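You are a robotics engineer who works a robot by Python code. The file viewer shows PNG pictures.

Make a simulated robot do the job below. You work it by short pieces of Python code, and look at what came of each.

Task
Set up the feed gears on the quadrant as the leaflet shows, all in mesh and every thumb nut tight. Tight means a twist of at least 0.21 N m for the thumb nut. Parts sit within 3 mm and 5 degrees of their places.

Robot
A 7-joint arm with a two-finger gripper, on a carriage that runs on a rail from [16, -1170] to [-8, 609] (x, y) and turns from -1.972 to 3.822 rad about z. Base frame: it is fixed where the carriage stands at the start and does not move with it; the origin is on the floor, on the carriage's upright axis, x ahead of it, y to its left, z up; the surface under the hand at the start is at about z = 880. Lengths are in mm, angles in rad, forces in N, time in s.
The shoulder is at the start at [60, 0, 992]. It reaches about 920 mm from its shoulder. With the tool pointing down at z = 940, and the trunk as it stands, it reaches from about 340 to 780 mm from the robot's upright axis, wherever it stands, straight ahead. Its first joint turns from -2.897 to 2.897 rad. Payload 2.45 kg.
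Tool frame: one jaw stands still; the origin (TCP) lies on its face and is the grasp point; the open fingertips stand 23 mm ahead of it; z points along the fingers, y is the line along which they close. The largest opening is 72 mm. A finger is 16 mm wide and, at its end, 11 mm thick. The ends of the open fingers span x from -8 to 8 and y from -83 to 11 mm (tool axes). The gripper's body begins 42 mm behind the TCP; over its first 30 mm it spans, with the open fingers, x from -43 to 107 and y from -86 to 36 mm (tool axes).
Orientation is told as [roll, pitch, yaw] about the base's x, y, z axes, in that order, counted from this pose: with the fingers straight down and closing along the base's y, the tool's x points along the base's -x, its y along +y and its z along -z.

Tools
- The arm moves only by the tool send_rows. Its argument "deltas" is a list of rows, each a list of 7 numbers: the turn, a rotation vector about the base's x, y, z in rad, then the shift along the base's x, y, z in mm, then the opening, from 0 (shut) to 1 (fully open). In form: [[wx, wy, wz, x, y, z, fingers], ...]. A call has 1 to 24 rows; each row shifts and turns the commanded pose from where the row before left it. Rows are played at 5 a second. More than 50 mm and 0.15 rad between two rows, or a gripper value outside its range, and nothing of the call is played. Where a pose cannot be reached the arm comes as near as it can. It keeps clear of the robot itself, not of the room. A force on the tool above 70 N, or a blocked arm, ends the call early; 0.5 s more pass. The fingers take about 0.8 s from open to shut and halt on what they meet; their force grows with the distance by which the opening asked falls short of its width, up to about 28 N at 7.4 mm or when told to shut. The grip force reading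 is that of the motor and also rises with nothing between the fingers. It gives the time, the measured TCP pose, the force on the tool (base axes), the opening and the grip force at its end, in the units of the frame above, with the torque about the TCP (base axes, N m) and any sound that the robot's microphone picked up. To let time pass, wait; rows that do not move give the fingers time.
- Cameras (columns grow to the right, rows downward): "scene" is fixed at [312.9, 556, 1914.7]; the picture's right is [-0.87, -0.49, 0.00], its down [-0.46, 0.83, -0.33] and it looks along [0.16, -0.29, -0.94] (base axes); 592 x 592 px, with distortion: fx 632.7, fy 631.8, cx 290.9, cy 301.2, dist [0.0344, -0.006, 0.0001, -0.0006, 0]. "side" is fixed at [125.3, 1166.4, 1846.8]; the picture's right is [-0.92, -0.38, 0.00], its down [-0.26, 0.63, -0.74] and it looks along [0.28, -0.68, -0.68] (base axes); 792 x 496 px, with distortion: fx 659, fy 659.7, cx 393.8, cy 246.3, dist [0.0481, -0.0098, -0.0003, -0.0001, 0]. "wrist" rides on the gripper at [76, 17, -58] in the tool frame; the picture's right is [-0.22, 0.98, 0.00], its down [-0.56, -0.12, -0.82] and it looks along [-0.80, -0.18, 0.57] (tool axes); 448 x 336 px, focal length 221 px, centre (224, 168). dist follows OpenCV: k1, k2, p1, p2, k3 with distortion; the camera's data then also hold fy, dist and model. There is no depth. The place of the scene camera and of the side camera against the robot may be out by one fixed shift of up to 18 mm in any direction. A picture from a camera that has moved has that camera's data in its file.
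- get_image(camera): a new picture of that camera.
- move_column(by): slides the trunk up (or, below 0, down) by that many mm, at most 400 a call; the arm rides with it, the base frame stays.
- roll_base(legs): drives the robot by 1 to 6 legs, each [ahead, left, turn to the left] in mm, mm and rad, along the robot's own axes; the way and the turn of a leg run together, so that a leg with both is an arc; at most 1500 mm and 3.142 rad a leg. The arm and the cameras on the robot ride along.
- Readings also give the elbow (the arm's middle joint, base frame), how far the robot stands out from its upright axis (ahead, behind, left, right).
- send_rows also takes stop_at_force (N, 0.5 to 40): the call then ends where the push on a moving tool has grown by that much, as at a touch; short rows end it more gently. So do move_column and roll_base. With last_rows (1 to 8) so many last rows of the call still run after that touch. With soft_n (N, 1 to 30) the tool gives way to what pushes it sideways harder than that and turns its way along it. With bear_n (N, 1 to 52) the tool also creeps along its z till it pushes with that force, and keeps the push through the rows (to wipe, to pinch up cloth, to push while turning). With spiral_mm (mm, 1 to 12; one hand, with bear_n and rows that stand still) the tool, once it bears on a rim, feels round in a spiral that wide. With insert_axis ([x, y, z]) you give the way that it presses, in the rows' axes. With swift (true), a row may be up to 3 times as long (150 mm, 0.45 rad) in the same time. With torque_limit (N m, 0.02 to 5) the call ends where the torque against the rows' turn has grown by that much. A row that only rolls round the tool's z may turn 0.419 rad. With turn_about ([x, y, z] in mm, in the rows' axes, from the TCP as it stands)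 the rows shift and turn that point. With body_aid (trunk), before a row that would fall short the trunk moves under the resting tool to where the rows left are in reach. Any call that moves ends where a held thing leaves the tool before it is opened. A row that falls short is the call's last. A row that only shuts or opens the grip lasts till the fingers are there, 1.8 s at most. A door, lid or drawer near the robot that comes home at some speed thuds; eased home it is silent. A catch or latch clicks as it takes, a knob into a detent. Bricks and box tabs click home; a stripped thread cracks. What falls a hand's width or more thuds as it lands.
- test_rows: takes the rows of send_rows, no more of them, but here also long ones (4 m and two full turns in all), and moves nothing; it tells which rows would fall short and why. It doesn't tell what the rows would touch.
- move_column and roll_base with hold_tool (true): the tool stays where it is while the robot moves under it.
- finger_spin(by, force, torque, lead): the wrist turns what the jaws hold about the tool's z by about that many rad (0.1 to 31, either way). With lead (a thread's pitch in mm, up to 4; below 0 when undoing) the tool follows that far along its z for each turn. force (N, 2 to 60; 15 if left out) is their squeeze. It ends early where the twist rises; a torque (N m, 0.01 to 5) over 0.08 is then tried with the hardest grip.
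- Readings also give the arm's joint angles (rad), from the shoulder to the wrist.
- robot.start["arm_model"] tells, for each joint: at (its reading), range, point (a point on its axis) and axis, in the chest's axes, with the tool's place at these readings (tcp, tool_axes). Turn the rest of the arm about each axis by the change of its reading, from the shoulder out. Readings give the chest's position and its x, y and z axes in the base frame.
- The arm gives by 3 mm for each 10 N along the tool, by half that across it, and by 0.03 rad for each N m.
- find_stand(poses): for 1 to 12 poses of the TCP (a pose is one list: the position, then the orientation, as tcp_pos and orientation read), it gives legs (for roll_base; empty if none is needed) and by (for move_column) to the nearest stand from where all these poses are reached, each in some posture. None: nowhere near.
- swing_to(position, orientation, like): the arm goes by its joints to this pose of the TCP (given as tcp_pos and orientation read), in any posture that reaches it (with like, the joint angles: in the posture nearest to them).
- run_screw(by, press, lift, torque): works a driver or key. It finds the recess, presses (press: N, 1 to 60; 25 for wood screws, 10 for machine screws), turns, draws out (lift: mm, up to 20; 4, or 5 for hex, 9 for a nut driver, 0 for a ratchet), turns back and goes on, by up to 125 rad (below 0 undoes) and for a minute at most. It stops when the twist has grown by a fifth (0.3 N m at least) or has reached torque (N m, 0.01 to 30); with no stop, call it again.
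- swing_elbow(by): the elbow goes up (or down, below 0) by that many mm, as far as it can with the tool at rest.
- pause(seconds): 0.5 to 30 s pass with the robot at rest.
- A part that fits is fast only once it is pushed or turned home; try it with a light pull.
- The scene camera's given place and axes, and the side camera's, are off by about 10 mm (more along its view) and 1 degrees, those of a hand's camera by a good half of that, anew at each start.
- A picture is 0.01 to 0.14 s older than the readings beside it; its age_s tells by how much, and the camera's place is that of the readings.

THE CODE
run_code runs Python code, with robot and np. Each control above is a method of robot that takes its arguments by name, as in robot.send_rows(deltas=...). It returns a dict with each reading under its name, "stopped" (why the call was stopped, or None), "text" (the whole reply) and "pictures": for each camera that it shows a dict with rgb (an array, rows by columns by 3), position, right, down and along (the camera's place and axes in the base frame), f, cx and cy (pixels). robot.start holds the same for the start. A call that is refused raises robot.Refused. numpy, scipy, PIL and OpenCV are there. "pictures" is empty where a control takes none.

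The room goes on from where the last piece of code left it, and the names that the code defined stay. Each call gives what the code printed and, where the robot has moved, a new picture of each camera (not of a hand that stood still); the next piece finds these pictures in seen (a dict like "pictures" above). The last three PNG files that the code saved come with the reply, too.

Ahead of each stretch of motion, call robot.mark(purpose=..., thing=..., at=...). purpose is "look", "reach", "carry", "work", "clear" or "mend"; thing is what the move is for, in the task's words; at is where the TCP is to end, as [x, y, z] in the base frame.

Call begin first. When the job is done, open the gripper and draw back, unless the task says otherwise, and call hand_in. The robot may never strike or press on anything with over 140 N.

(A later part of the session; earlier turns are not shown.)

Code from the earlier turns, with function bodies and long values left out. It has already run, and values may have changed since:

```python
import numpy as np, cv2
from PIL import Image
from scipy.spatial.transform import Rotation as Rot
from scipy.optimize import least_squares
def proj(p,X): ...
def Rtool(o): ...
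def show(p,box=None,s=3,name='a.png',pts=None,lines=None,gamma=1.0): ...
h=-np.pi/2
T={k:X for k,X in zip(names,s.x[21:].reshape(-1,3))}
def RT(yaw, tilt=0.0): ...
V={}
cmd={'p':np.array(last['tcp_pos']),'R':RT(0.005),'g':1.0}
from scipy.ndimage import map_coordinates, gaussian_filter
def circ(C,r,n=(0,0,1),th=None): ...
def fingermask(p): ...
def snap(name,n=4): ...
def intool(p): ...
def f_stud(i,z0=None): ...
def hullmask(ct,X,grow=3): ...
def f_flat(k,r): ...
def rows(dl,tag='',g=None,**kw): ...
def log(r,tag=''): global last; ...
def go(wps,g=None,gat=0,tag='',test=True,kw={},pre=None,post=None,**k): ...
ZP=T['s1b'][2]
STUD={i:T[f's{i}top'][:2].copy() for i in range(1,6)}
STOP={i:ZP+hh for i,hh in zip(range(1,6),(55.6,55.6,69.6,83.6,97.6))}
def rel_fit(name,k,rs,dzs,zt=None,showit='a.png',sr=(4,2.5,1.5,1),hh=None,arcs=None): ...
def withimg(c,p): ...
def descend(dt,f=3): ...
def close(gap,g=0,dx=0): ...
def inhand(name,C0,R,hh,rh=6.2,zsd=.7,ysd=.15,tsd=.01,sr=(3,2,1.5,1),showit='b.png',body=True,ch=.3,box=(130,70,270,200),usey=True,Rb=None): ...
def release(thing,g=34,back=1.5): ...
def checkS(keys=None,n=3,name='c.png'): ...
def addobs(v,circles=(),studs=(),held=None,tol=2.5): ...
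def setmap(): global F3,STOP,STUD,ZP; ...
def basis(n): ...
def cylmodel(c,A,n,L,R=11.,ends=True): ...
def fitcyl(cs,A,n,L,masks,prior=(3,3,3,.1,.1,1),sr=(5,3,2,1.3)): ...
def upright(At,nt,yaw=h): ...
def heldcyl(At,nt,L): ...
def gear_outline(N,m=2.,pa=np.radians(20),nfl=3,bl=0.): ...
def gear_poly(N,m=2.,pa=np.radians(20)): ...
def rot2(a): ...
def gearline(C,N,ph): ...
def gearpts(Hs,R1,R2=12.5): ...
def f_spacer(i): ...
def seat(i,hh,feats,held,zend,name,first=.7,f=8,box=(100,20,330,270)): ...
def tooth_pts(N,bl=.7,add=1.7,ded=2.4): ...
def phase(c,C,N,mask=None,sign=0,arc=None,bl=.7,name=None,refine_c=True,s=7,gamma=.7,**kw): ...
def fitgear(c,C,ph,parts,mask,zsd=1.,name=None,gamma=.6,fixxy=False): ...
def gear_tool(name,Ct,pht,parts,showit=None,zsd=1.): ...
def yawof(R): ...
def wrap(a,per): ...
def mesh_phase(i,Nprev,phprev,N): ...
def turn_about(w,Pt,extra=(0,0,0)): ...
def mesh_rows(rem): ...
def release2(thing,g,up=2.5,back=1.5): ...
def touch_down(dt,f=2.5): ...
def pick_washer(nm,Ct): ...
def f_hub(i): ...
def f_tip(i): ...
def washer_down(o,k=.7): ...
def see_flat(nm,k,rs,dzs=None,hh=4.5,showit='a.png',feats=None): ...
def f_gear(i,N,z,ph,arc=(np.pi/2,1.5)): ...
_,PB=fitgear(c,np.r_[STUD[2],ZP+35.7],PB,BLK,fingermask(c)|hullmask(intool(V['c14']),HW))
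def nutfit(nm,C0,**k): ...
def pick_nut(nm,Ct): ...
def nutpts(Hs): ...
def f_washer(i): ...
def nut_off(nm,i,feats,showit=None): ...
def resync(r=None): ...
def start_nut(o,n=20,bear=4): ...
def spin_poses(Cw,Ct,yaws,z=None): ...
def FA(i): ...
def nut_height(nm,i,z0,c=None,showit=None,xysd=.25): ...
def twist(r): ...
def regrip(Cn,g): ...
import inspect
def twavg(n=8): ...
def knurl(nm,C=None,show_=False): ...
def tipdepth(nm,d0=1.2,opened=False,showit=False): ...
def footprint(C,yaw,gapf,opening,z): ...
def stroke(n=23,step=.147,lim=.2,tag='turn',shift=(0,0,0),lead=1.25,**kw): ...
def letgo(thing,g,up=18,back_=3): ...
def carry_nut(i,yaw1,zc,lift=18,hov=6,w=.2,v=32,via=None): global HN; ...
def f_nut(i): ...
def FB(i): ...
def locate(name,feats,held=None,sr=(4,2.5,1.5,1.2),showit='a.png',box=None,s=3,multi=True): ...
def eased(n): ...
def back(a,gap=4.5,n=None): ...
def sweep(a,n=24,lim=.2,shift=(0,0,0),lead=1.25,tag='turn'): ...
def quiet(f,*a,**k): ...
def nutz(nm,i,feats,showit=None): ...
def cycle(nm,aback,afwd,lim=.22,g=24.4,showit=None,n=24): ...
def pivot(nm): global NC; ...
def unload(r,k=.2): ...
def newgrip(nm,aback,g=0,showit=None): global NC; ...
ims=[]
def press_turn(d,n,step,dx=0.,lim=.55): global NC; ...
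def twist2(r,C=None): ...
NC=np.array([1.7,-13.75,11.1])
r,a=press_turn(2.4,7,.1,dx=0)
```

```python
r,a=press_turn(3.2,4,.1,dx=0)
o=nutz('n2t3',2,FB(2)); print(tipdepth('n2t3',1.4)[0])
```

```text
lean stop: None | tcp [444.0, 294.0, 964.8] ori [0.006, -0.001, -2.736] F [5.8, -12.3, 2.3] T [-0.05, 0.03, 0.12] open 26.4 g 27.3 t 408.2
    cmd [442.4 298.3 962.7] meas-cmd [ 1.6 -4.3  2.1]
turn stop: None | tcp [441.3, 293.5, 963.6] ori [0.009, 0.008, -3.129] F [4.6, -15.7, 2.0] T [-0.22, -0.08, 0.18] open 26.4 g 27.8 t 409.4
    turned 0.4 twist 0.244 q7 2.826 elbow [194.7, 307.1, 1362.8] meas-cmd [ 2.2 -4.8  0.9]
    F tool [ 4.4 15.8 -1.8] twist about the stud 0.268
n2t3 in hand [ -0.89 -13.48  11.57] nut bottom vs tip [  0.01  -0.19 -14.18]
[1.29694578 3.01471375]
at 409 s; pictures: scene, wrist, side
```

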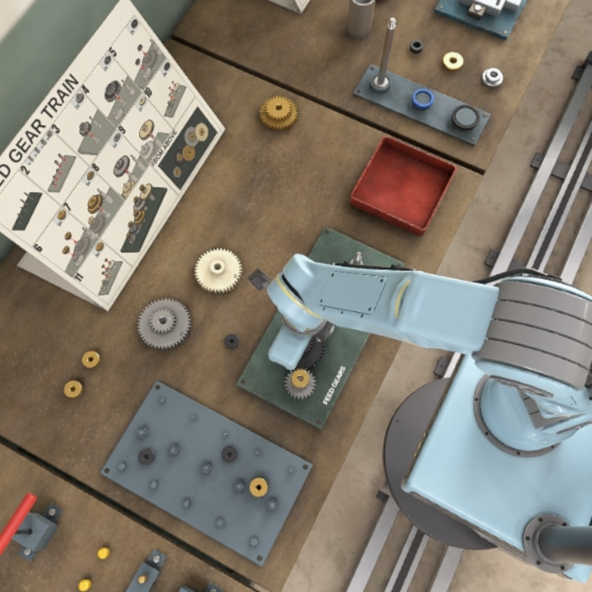

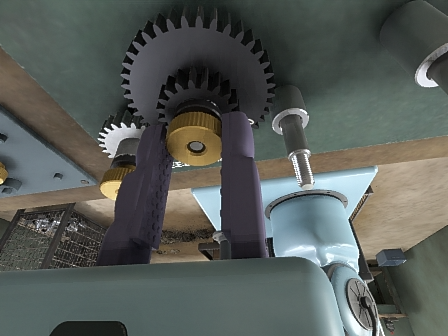

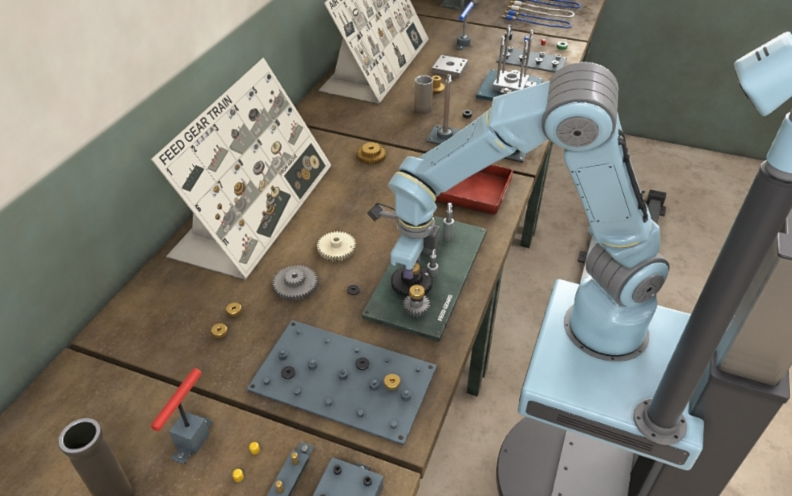

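```python
Sn,Dn=checkS(['gbrass','ggrey','gwhite','wA','nutE'])
print(T['gbrass'])
for yaw in(-1.57,-1.0,-.5):
    R=RT(yaw);P=T['gbrass']+R[:,1]*28.5+[0,0,11.5]
    d=P-cmd['p']
    t=robot.test_rows(deltas=[[0,0,0,0,0,45,.8],[0,0,yaw-yawof(cmd['R']),d[0],d[1],0,.8],[0,0,0,0,0,d[2]-45,.8]])['text'];print(yaw,P.round(1),t)
u=proj(Sn,T['gbrass'])[0];show(Sn,box=(u[0]-30,u[1]-30,u[0]+30,u[1]+30),s=12,lines=[proj(Sn,circ(T['gbrass'],26)),proj(Sn,circ(T['gbrass']-[0,0,14],38))],name='a.png')
ph=phase(Sn,T['gbrass'],24,np.zeros(Sn['rgb'].shape[:2],bool),name=None)
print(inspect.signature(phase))
```

```text
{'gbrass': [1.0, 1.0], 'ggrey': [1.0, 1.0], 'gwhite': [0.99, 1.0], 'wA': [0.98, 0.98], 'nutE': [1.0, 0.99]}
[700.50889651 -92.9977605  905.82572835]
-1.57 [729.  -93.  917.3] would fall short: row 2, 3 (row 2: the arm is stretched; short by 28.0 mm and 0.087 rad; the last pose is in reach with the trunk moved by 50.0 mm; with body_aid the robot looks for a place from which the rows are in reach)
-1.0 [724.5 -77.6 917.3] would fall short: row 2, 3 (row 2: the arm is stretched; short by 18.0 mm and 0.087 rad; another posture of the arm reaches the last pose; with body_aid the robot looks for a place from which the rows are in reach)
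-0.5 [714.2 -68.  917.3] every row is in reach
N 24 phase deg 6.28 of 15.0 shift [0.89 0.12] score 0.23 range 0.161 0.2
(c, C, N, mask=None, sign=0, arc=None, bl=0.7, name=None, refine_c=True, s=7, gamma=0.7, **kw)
at 409 s; pictures: scene, wrist, side, a.png
```

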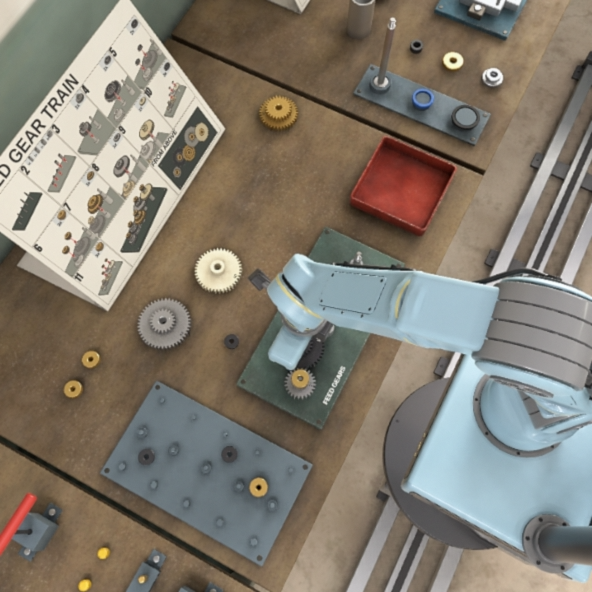

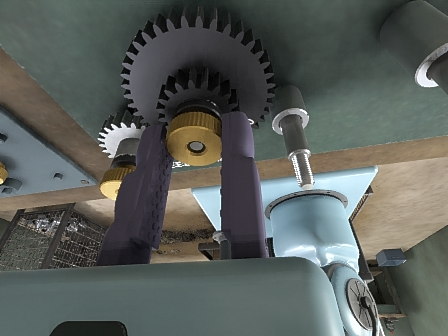

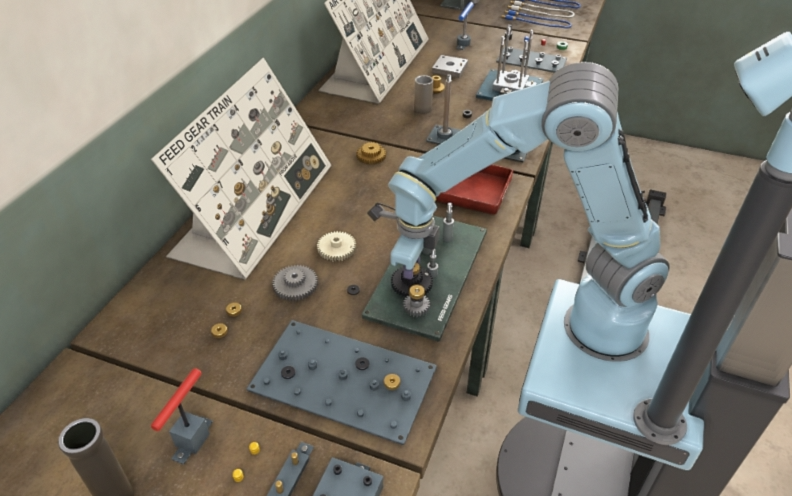

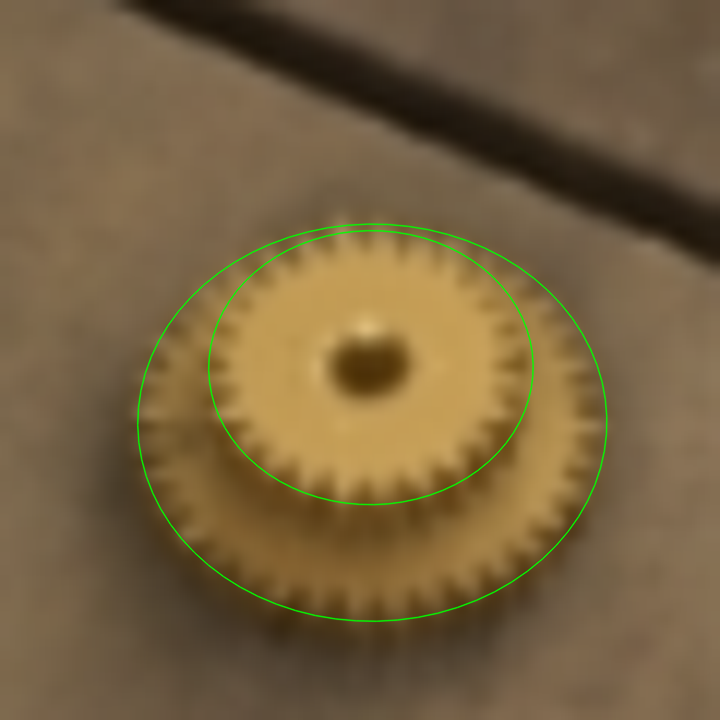

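```python
def fph(c,C,N,rr=None):
    th=np.linspace(0,2*np.pi,720,endpoint=False);L=np.log(c['f32'].mean(2)+8);A=0
    for r_ in (rr or (N-1,N,N+1)):
        u=proj(c,circ(np.array(C,float),r_,th=th));s=map_coordinates(L,[u[:,1],u[:,0]],order=3);A=A+(s*np.exp(1j*N*th)).mean()
    return np.degrees(np.angle(A)/N)%(360/N),abs(A)
Cb=T['gbrass']+[.5,0,0]
print(fph(Sn,Cb,24),fph(Sn,Cb-[0,0,14],36),fph(Dn,Cb,24))
php=np.radians(fph(Sn,Cb,24)[0])
# pad direction (tool +y) is at yaw+90deg; a gap should face it
cands=php+np.pi/24+np.arange(-24,24)*np.pi/12-np.pi/2; yb=cands[np.argmin(abs(cands+.2))];print('yaw',yb)
d=cmd['R'][:,1]
robot.mark(purpose='clear',thing='thumb nut on stud 2',at=(cmd['p']+d*8+[0,0,22]).round(1).tolist())
r=rows([[0,0,0,*(d*5.2)[:2],0,0],[0,0,0,0,0,0,40/72],[0,0,0,*(d*2)[:2],0,40/72],[0,0,0,*(d*1.2)[:2],6,40/72],[0,0,0,0,0,16,40/72]])
R=RT(yb);P=Cb+R[:,1]*28.8+[0,0,11.5+27]
robot.mark(purpose='reach',thing='brass compound gear',at=(P-[0,0,27]).round(1).tolist())
p0=cmd['p'].copy();y0=yawof(cmd['R']);y0=y0-2*np.pi if y0>0 else y0
wps=[(p0+[12,-2,32],RT(y0+.2)),(np.array([560,170,1022.]),RT(y0*.55+yb*.45)),(np.r_[P[:2]+[-8,10],985],RT(yb-.1)),(np.r_[P[:2],P[2]+18],R),(P,R)]
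go(wps,g=63,gat=6,w=.22,v=40,blend=30,test='only')
```

```text
(np.float64(6.066213868336918), np.float64(0.16846311572749054)) (np.float64(5.972518875290696), np.float64(0.1774332665309941)) (np.float64(5.712616422471814), np.float64(0.0336220921473157))
yaw -0.2868236765661032
 stop: None | tcp [437.7, 288.4, 987.7] ori [-0.001, -0.001, -3.131] F [-0.6, 0.3, 0.4] T [-0.02, 0.0, -0.02] open 40.0 g 0.0 t 411.0
    cmd [439.1 289.9 984.7] meas-cmd [-1.4 -1.5  3. ]
16 every row is in reach
at 411 s; pictures: scene, wrist, side
```

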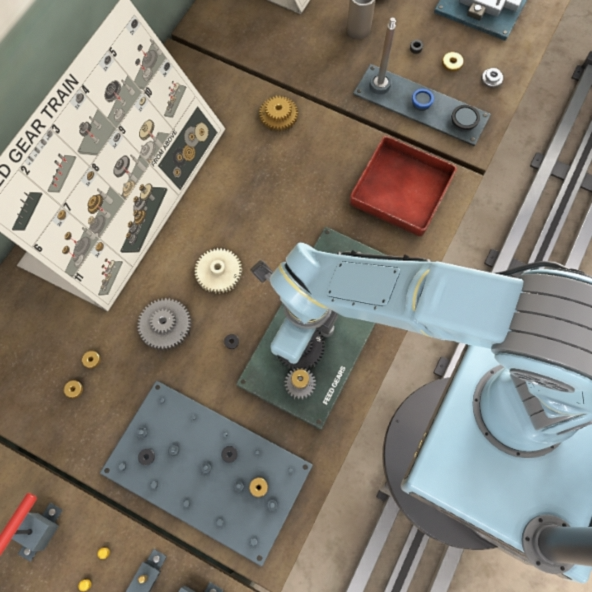

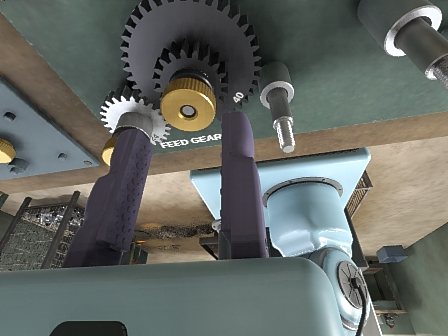

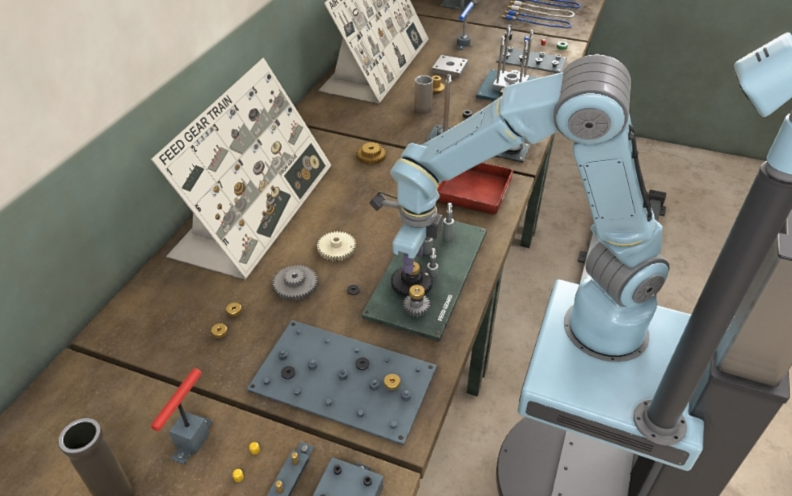

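```python
r=go(wps,g=63,gat=6,w=.22,v=40,blend=30,kw=dict(swift=True))
snap('gb0')
BRS=[(24,0,0,None),(36,-14,0,(np.pi/2,1.7))]
pht=np.radians(6.0)-(yawof(cmd['R'])-h)
Ct,pht=gear_tool('gb0',[0,-28.8,38.5],pht,BRS,showit='a.png',zsd=2.)
print('pinion phase in tool',np.degrees(pht)%15)
```

```text
stop: None | tcp [708.8, -64.4, 942.6] ori [0.004, 0.006, -0.278] F [0.2, -0.2, -0.3] T [0.01, 0.04, 0.02] open 62.8 g 0.1 t 414.6
    cmd [709.2 -65.4 944.3] meas-cmd [-0.4  1.  -1.7]
    q [0.38, 1.089, -0.03, 0.66, -0.476, 1.674, -0.623] trunk [-474.0, 116.0]
gear [-29.05  -0.02 -38.63] moved [-0.25 -0.02 -0.13] phase -68.32 score 0.141
  in tool [ -0.02 -29.05  38.63]
pinion phase in tool 6.680223938793645
at 415 s; pictures: scene, wrist, side, a.png
```

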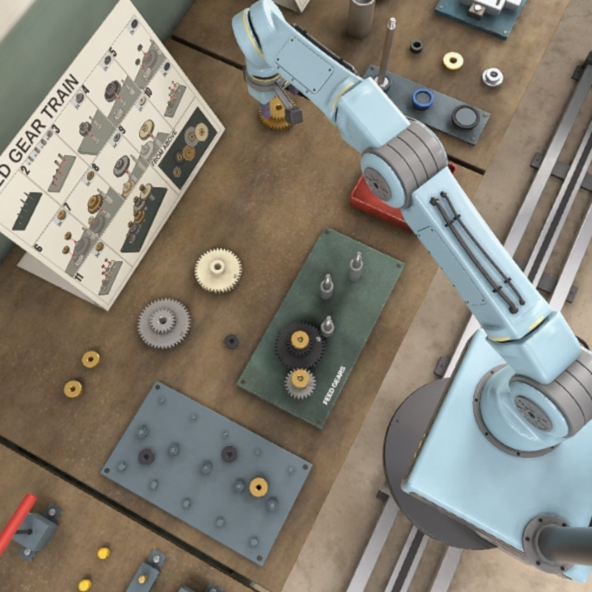

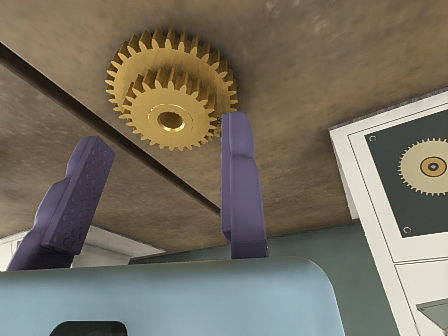

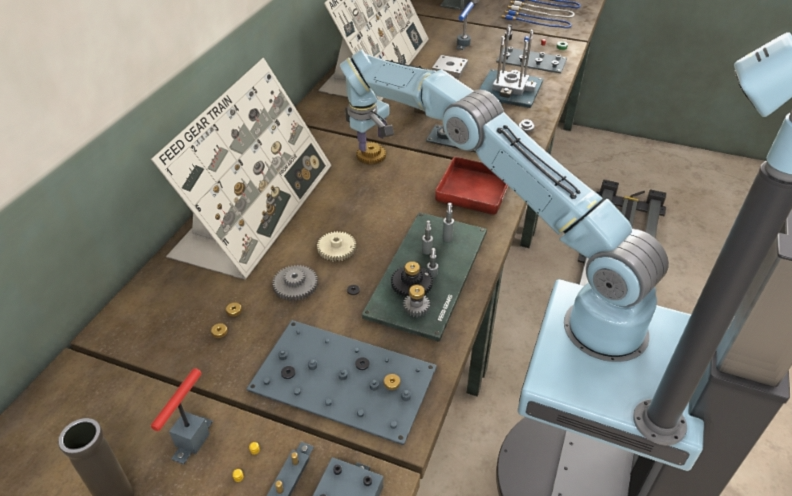

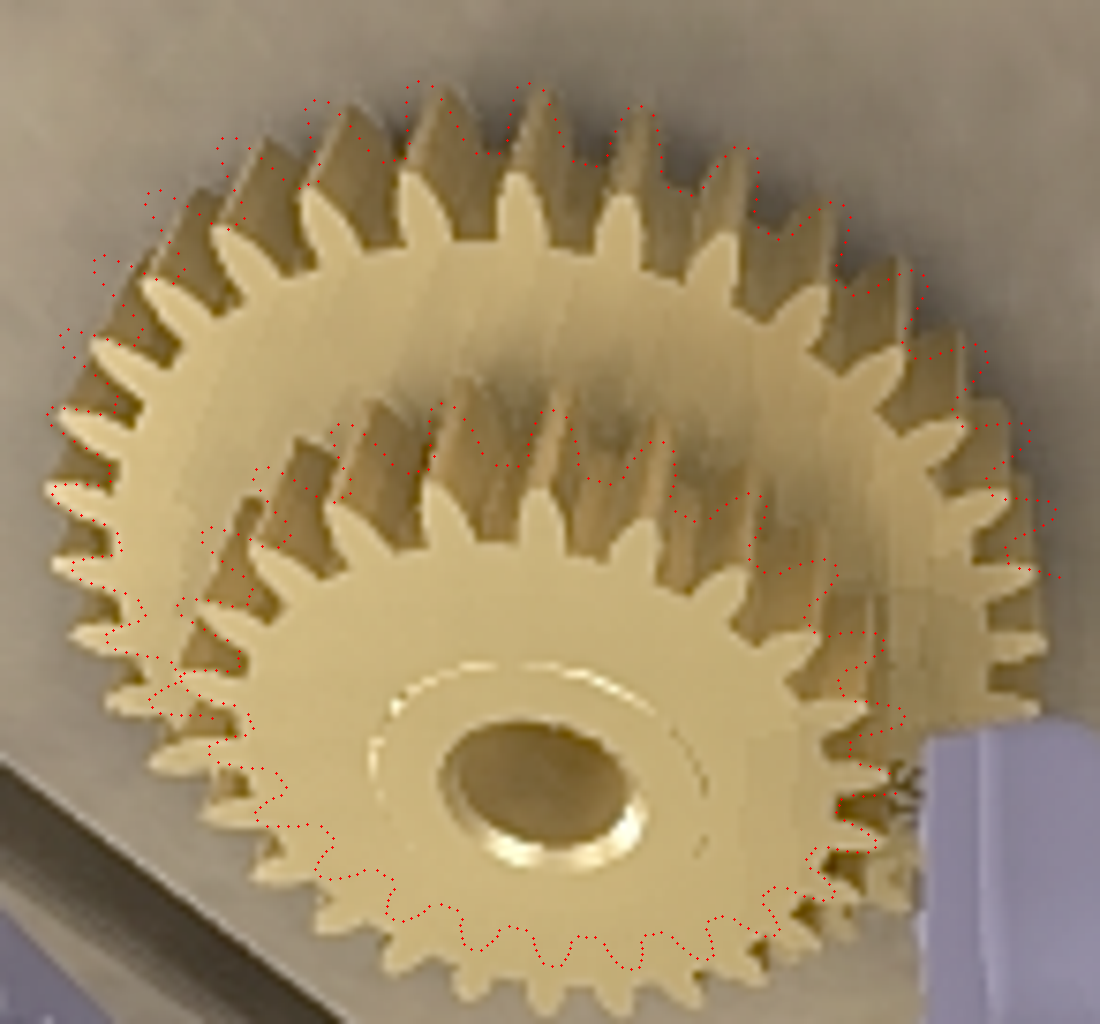

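```python
def ray_tool(name,uv,z):
    ct=intool(V[name]);x=least_squares(lambda x:proj(ct,np.r_[x,z])[0]-uv,[0,-20.]).x;return np.r_[x,z]
best=[]
for z in(35,38,41,44):
    C0=ray_tool('gb0',np.array([171.,121.]),z)
    print(z,C0.round(1)); Ct,ph_=gear_tool('gb0',C0,np.radians(6.0)-(yawof(cmd['R'])-h),BRS,zsd=3.)
Ct,pht=gear_tool('gb0',ray_tool('gb0',np.array([171.,121.]),38),np.radians(6.0)-(yawof(cmd['R'])-h),BRS,zsd=3.,showit='a.png')
```

```text
35 [ -2.3 -30.   35. ]
gear [-31.23  -3.97 -36.84] moved [-1.23 -1.72 -1.84] phase -67.97 score 0.634
  in tool [ -3.97 -31.23  36.84]
38 [ -4.8 -31.5  38. ]
gear [-31.27  -4.03 -36.91] moved [0.26 0.73 1.09] phase -67.98 score 0.634
  in tool [ -4.03 -31.27  36.91]
41 [ -7.3 -33.1  41. ]
gear [-31.31  -4.08 -36.99] moved [1.75 3.18 4.01] phase -67.99 score 0.633
  in tool [ -4.08 -31.31  36.99]
44 [ -9.8 -34.6  44. ]
gear [-31.36  -4.17 -37.1 ] moved [3.23 5.6  6.9 ] phase -68.0 score 0.632
  in tool [ -4.17 -31.36  37.1 ]
gear [-31.27  -4.03 -36.91] moved [0.26 0.73 1.09] phase -67.98 score 0.634
  in tool [ -4.03 -31.27  36.91]
at 415 s; pictures: a.png
```

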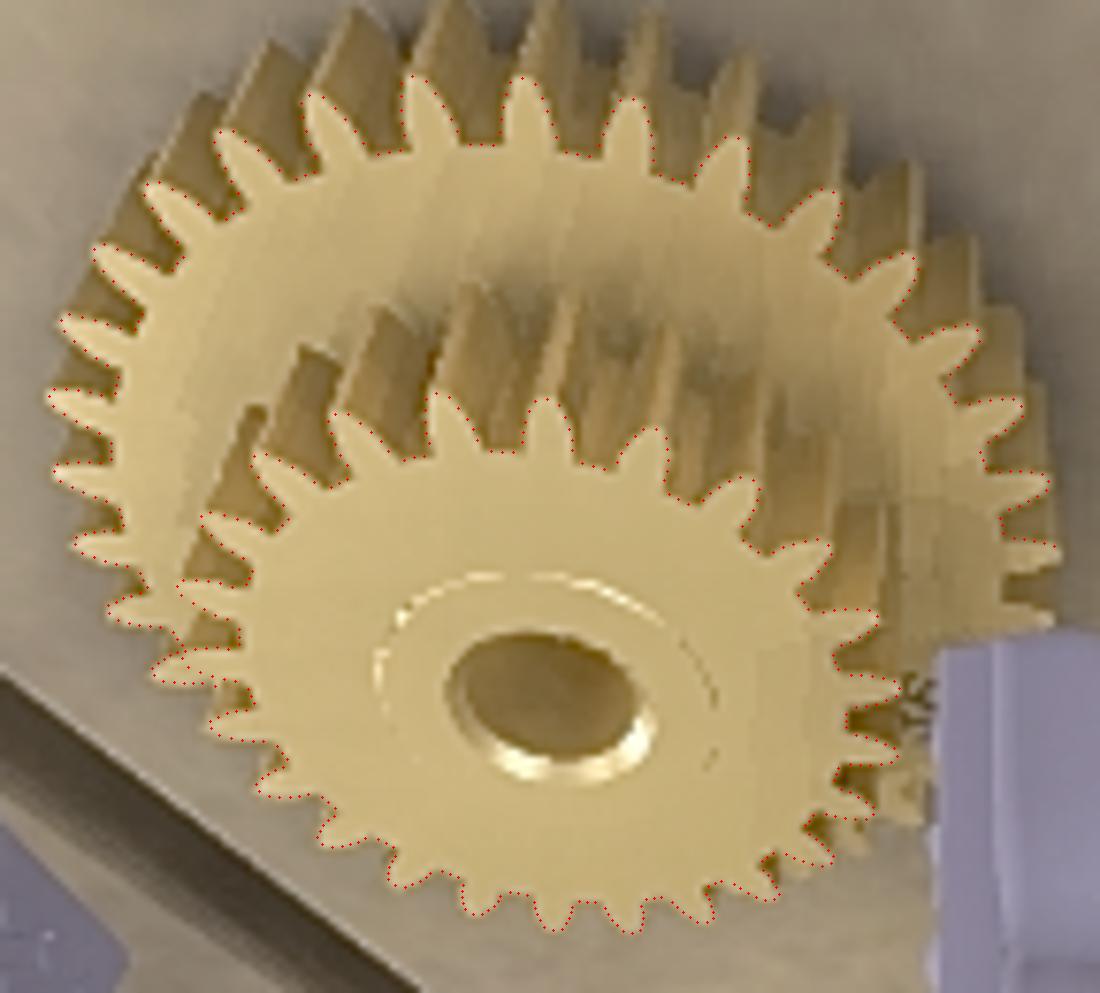

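```python
dy=np.radians((np.degrees(pht)%15)-7.5); 
lat=cmd['R']@np.array([Ct[0]*.85,Ct[1]+28.7,0])
D=Ct[2]-11.3
R_=[turn_about((-.002,-.003,dy),Ct,extra=lat+[0,0,-4])]+[(0,0,0,0,0,-(D-7)/4)]*4+[(0,0,0,0,0,-2),(0,0,0,0,0,-1)]
print(robot.test_rows(deltas=[[*map(float,x),cmd['g']] for x in R_])['text'])
r=rows(R_,stop_at_force=3); pht-=dy
snap('gb1'); Ci,pht=gear_tool('gb1',[0,-28.7,11.3],pht,BRS,showit='a.png',zsd=1.5)
```

```text
every row is in reach
 stop: None | tcp [710.7, -67.6, 918.2] ori [-0.002, -0.003, -0.293] F [-0.5, -0.2, 0.2] T [0.0, 0.01, -0.01] open 62.8 g 0.1 t 416.4
    cmd [711.9 -68.8 918.7] meas-cmd [-1.2  1.2 -0.5]
gear [-27.58  -0.72 -11.4 ] moved [ 1.12 -0.72 -0.1 ] phase -67.21 score 0.612
  in tool [ -0.72 -27.58  11.4 ]
at 416 s; pictures: scene, wrist, side, a.png
```

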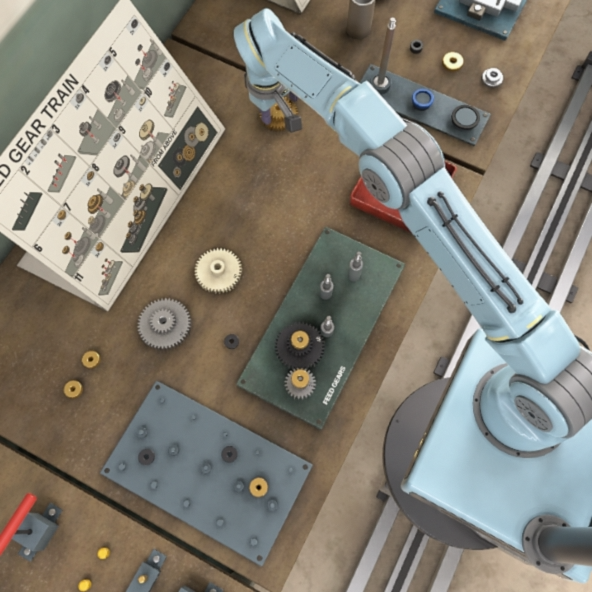

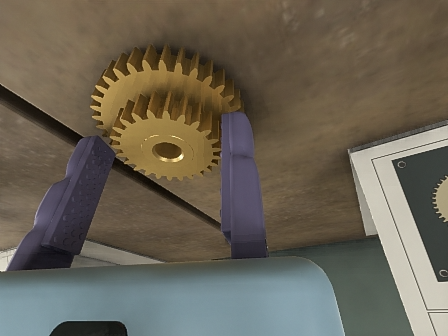

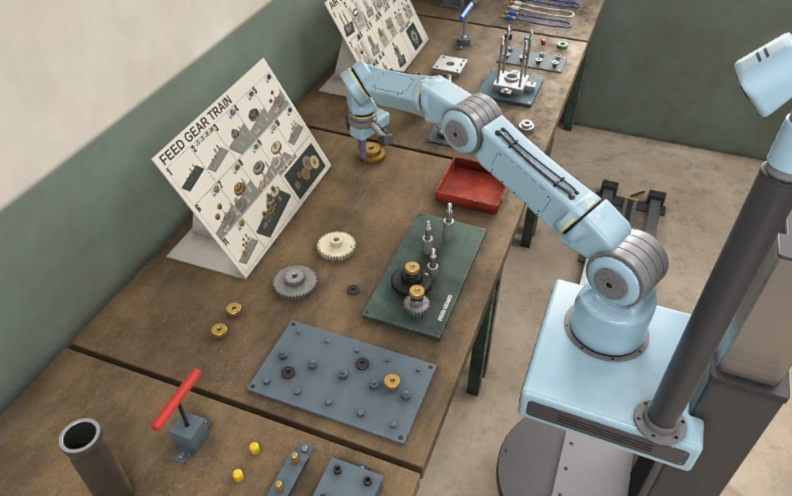

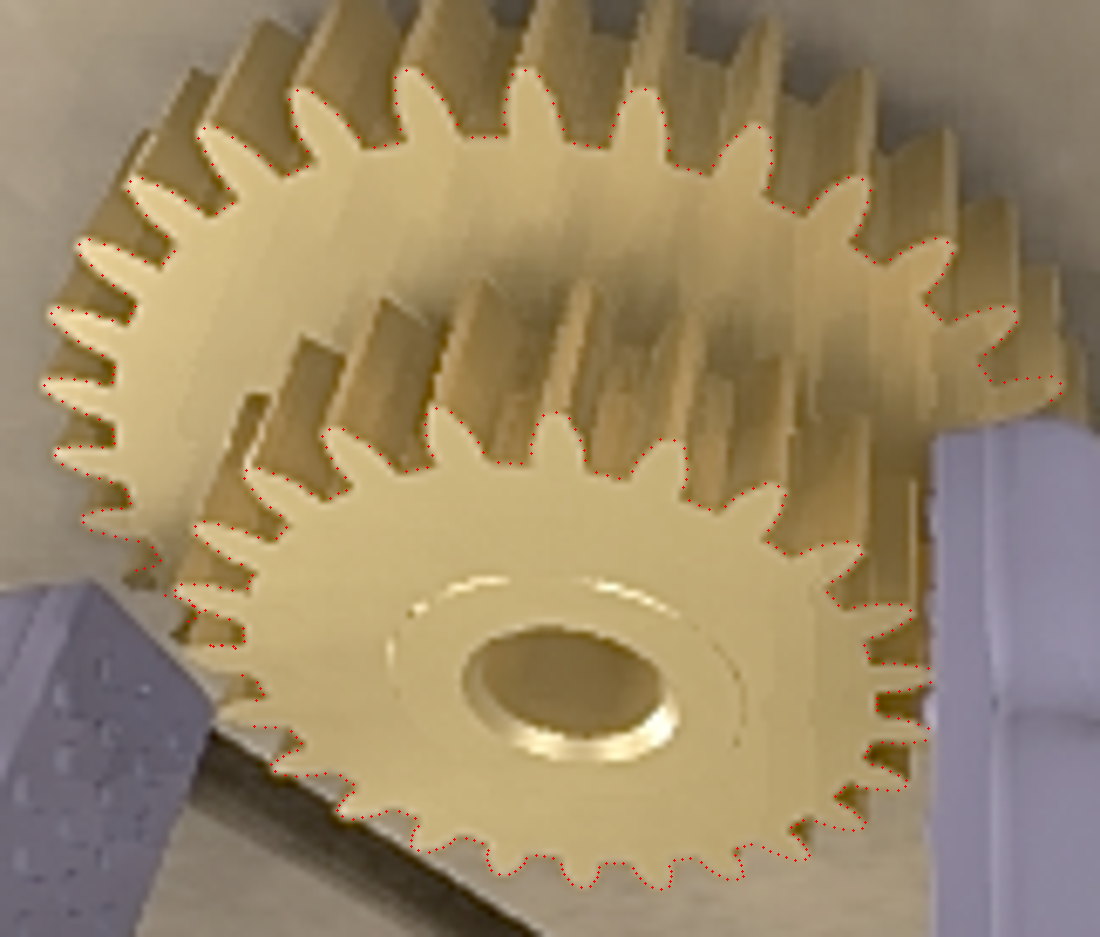

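```python
r=close(-Ci[1]-25.8,dx=Ci[0]*.6)
snap('gb2',6); Hs,pht=gear_tool('gb2',[-.2,-25.6,11.4],pht,BRS,showit='a.png',zsd=1.); nh=np.array([0,0,1.])
# black pinion's phase from the last views at stud 2
for nm in('n2t0','n2t3'):
    c,tp,tR=quiet(locate,nm,FB(2),held=nutpts(np.array([1,-13.7,11.6])),showit=None);a=yawof(V[nm]['cR'])+np.pi
    m=fingermask(V[nm])|hullmask(intool(V[nm]),nutpts(np.array([1,-13.7,11.6])))
    Cb_,phb=fitgear(c,np.r_[STUD[2],ZP+35.5],PB,[(20,0,0,(a,1.5)),(40,-14,0,(a,1.5))],m,fixxy=True)
print(np.degrees(PB))
```

```text
stop: None | tcp [709.7, -70.9, 918.8] ori [-0.002, -0.001, -0.295] F [0.7, -2.0, 0.2] T [-0.04, 0.04, -0.01] open 50.8 g 27.5 t 417.8
    ['mean force: [-0.2, 0.32, 0.32]']
    cmd [711.8 -70.6 918.7] meas-cmd [-2.1 -0.3  0.1]
gear [-25.67  -0.59 -11.83] moved [-0.07 -0.39 -0.43] phase -67.29 score 0.618
  in tool [ -0.59 -25.67  11.83]
gear [438.68 307.91 929.67] moved [ 0.06 -0.    0.09] phase 11.05 score 0.727
gear [438.69 307.67 929.72] moved [ 0.08 -0.23  0.13] phase 10.94 score 0.849
11.06348756893938
at 418 s; pictures: scene, wrist, side, a.png
```

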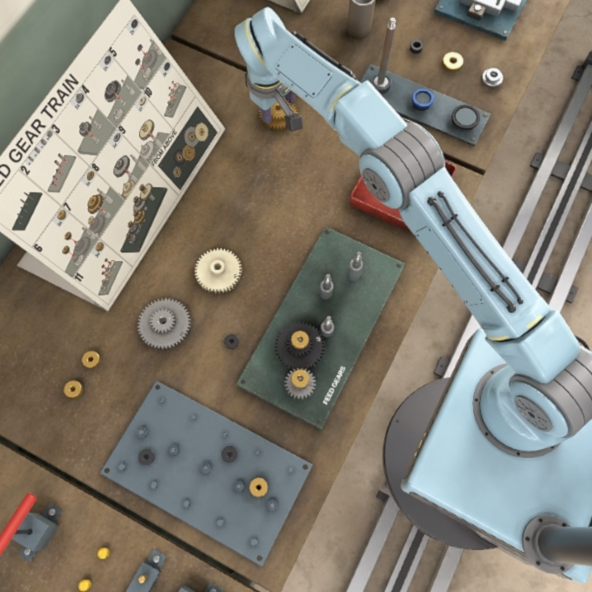

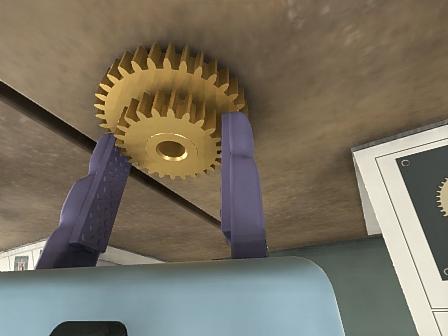

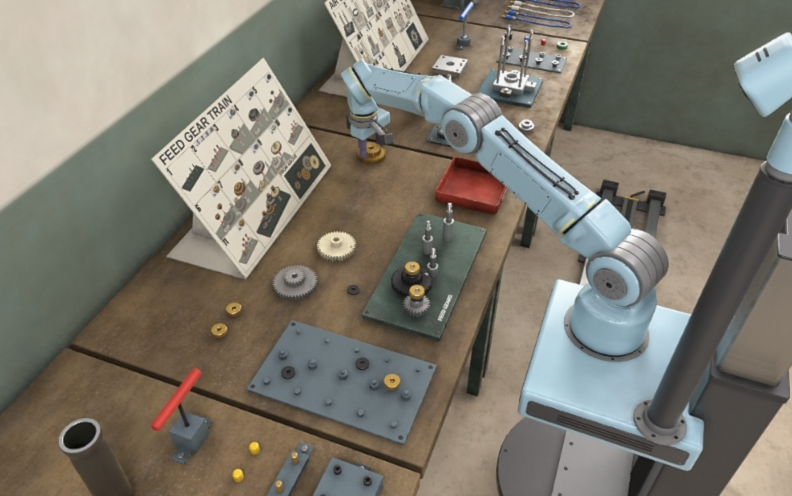

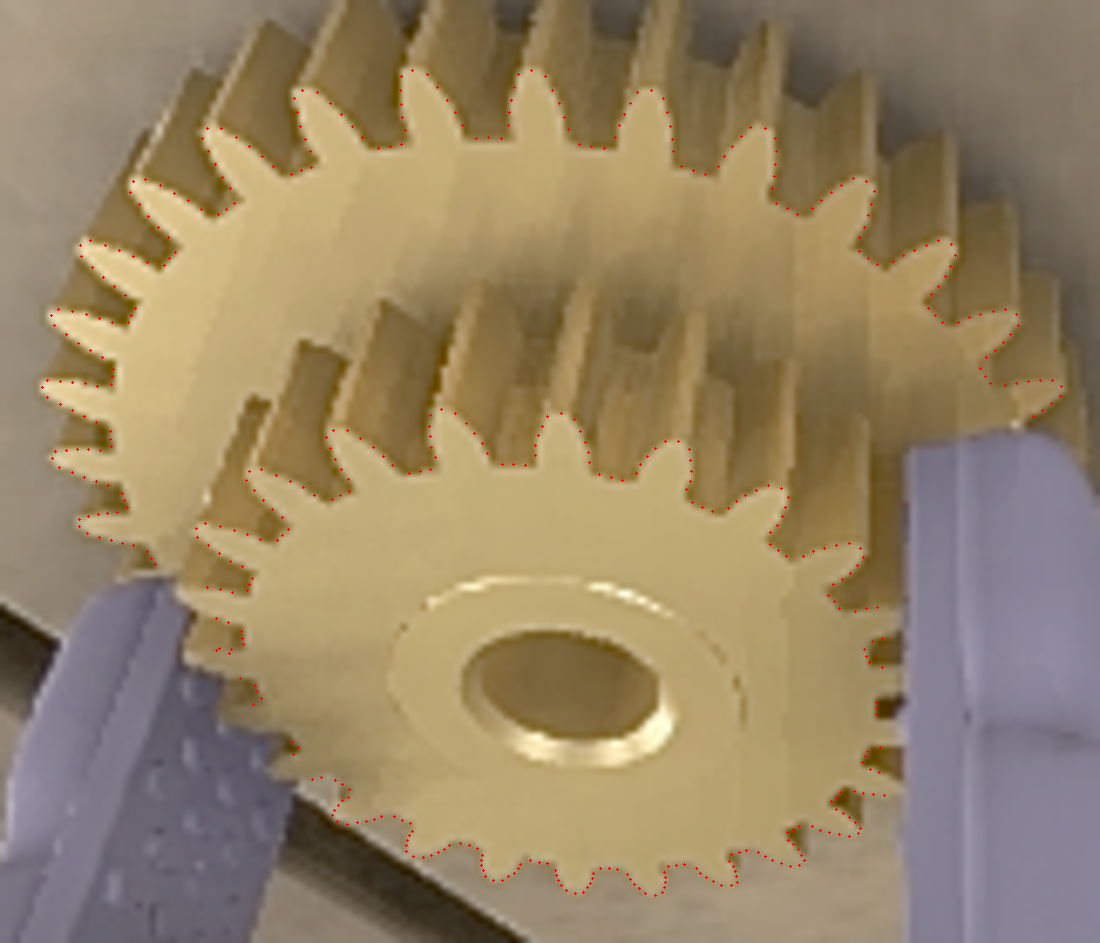

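```python
PB=np.radians(11.0)
def carry_gear(i,N,target_phase,pht,zc,yaw_near=h,via=None,hov=6.5,thing='',lift=25):
    R0_=cmd['R'];y0=yawof(R0_); c0=cmd['p']+R0_@Hs
    yaw1=yaw_near+wrap(target_phase-pht-(yaw_near-h),2*np.pi/N)
    c1=np.r_[STUD[i]+[.5,-.6],STOP[i]+hov+26]
    R1=Rot.from_rotvec([0,.004,0]).as_matrix()@RT(yaw1)
    Pe=c1-R1@Hs; robot.mark(purpose='carry',thing=thing,at=(Pe-[0,0,hov+46]).round(1).tolist())
    zt=zc+26; pts=[c0+[0,0,lift]]+(via or [np.r_[c0[:2]*.7+c1[:2]*.3,zt]])+[np.r_[c1[:2],max(zt,c1[2]+24)],c1]
    L=np.cumsum([0]+[np.linalg.norm(b-a) for a,b in zip(pts[:-2],pts[1:-1])]);fr=np.r_[L/L[-1],1]
    Rs=[Rot.from_rotvec([0,.004*f,0]).as_matrix()@RT(y0+(yaw1-y0)*f) for f in fr]
    print('yaw',round(yaw1,4)); return [(p-R@Hs,R) for p,R in zip(pts,Rs)]
ph3=mesh_phase(3,20,PB,36);print(np.degrees(ph3)%10)
wps=carry_gear(3,36,ph3,pht,1000,thing='brass compound gear')
for p,R in wps: print(p.round(1))
r=go(wps,v=32,w=.12,blend=30)
snap('gb3',6); Hs,pht=gear_tool('gb3',Hs,pht,BRS,showit=None,zsd=.7); HG=gearpts(Hs,38.5,26.5)
def F3g():
    return f_nut(2)+f_washer(2)+f_gear(2,20,ZP+35.5,PB,(-np.pi/2,1.2))+f_spacer(3)+f_stud(3,ZP+26)+f_spacer(4)+[f_flat('q3',4.1),f_flat('q4',4.1)]+f_gear(2,40,ZP+21.5,PB,(-np.pi/2,1.4))
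c,tp,tR=locate('gb3',F3g(),held=HG,showit='a.png')
o=(tp+tR@(Hs+26*nh))-np.r_[STUD[3],STOP[3]];print(o.round(2))
```

```text
6.646563041750682
yaw -1.5021
[711.8 -70.6 943.7]
[ 633.7   30.3 1037.8]
[ 439.1  259.7 1037.7]
[ 439.1  259.7 1007.9]
 stop: None | tcp [441.4, 260.8, 1008.6] ori [0.0, 0.0, -1.497] F [0.2, -0.1, -6.0] T [0.0, -0.09, 0.01] open 50.8 g 27.5 t 421.8
    cmd [ 439.1  259.7 1007.9] meas-cmd [2.3 1.1 0.7]
    q [-0.344, 0.215, -0.22, 2.096, -0.197, 0.977, 1.328] trunk [-474.0, 116.0]
gear [-25.62  -0.55 -11.78] moved [0.05 0.04 0.04] phase -67.22 score 0.724
  in tool [ -0.55 -25.62  11.78]
gb3 tool [ 439.22  260.26 1007.95] sd [0.2  0.16 0.35] vis-read [-2.18 -0.54 -0.65] vis-cmd [0.13 0.6  0.04] rot [ 0.0002 -0.0022  0.0068] n 162 med 0.27
[ 0.67 -0.13  6.53]
at 422 s; pictures: scene, wrist, side, a.png
```

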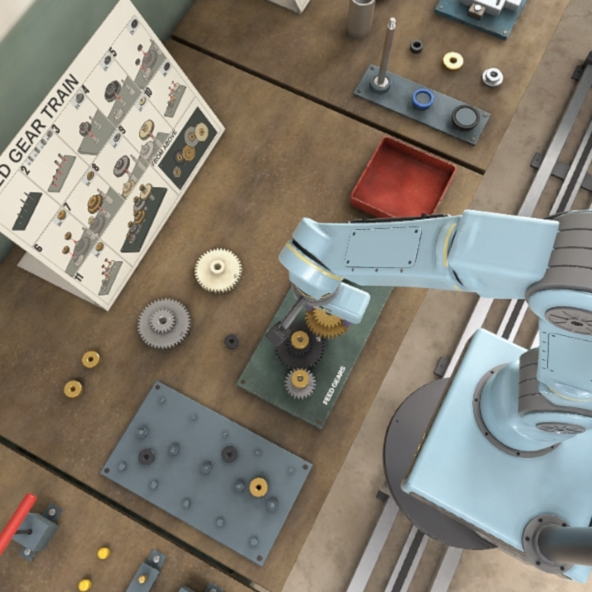

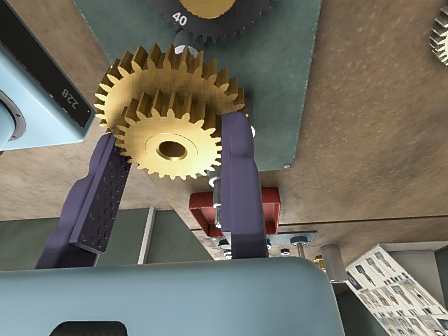

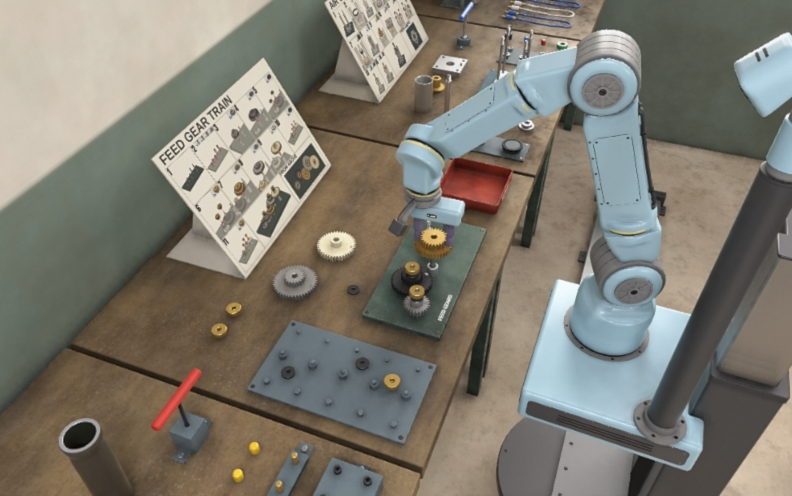

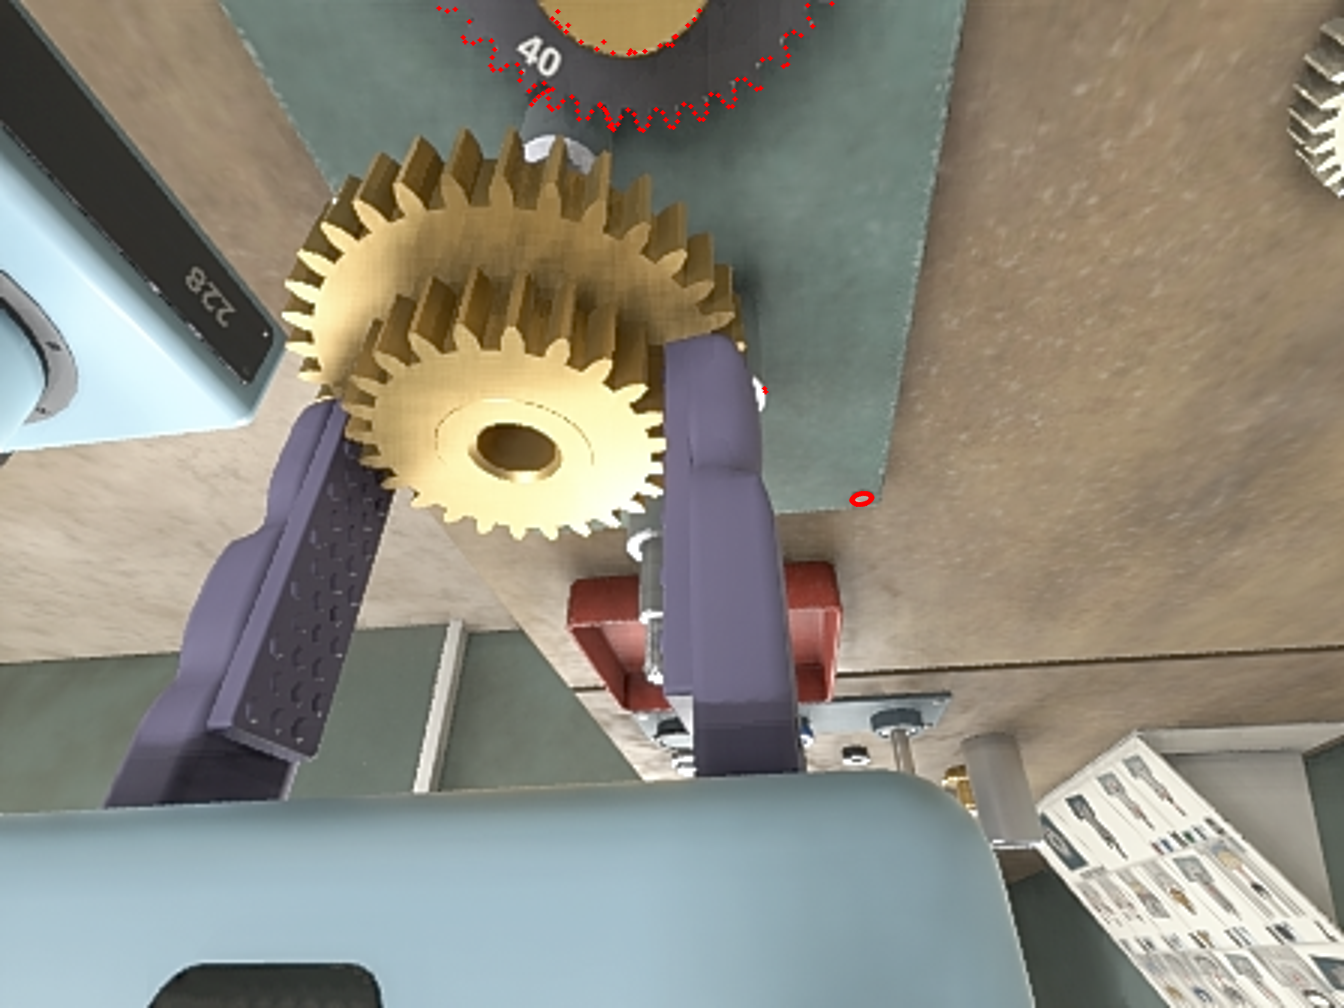

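```python
D=o[2]+15.5
r=rows([(-o[0]*.6,-o[1]*.6,-2)]+[(0,0,-(D-2)/5)]*5,stop_at_force=6)
def gear_off(nm,i,feats,parts,N,target,showit='a.png'):
    global Hs,pht
    snap(nm,6); Hs,pht=quiet(gear_tool,nm,Hs,pht,parts,zsd=.5)
    c,tp,tR=locate(nm,feats,held=HG,showit=showit)
    o=(tp+tR@(Hs+26*nh))-np.r_[STUD[i],ZP+{3:23.5,4:37.5,5:51.5}[i]]
    e=wrap(pht+(yawof(tR)-h)-target,2*np.pi/N)
    print('Hs',Hs.round(2),'bottom off seat',o.round(2),'phase err deg',np.degrees(e).round(2),'tilt',Rot.from_matrix(tR@RT(yawof(tR)).T).as_rotvec().round(4)); return o,e
o,e=gear_off('gb4',3,F3g(),BRS,36,ph3)
```

```text
stop: None | tcp [437.6, 258.8, 986.6] ori [-0.002, 0.0, -1.495] F [-0.1, 0.2, -5.1] T [-0.02, -0.15, 0.01] open 50.8 g 27.8 t 424.1
    cmd [438.7 259.7 985.9] meas-cmd [-1.1 -0.9  0.7]
gb4 tool [436.57 260.37 985.  ] sd [0.14 0.11 0.24] vis-read [-1.03  1.57 -1.6 ] vis-cmd [-2.11  0.64 -0.88] rot [ 0.0004 -0.0023  0.007 ] n 185 med 0.25
Hs [ -0.54 -25.62  11.78] bottom off seat [-1.97 -0.   29.68] phase err deg 0.45 tilt [ 0.0004  0.0017 -0.    ]
at 424 s; pictures: scene, wrist, side, a.png
```

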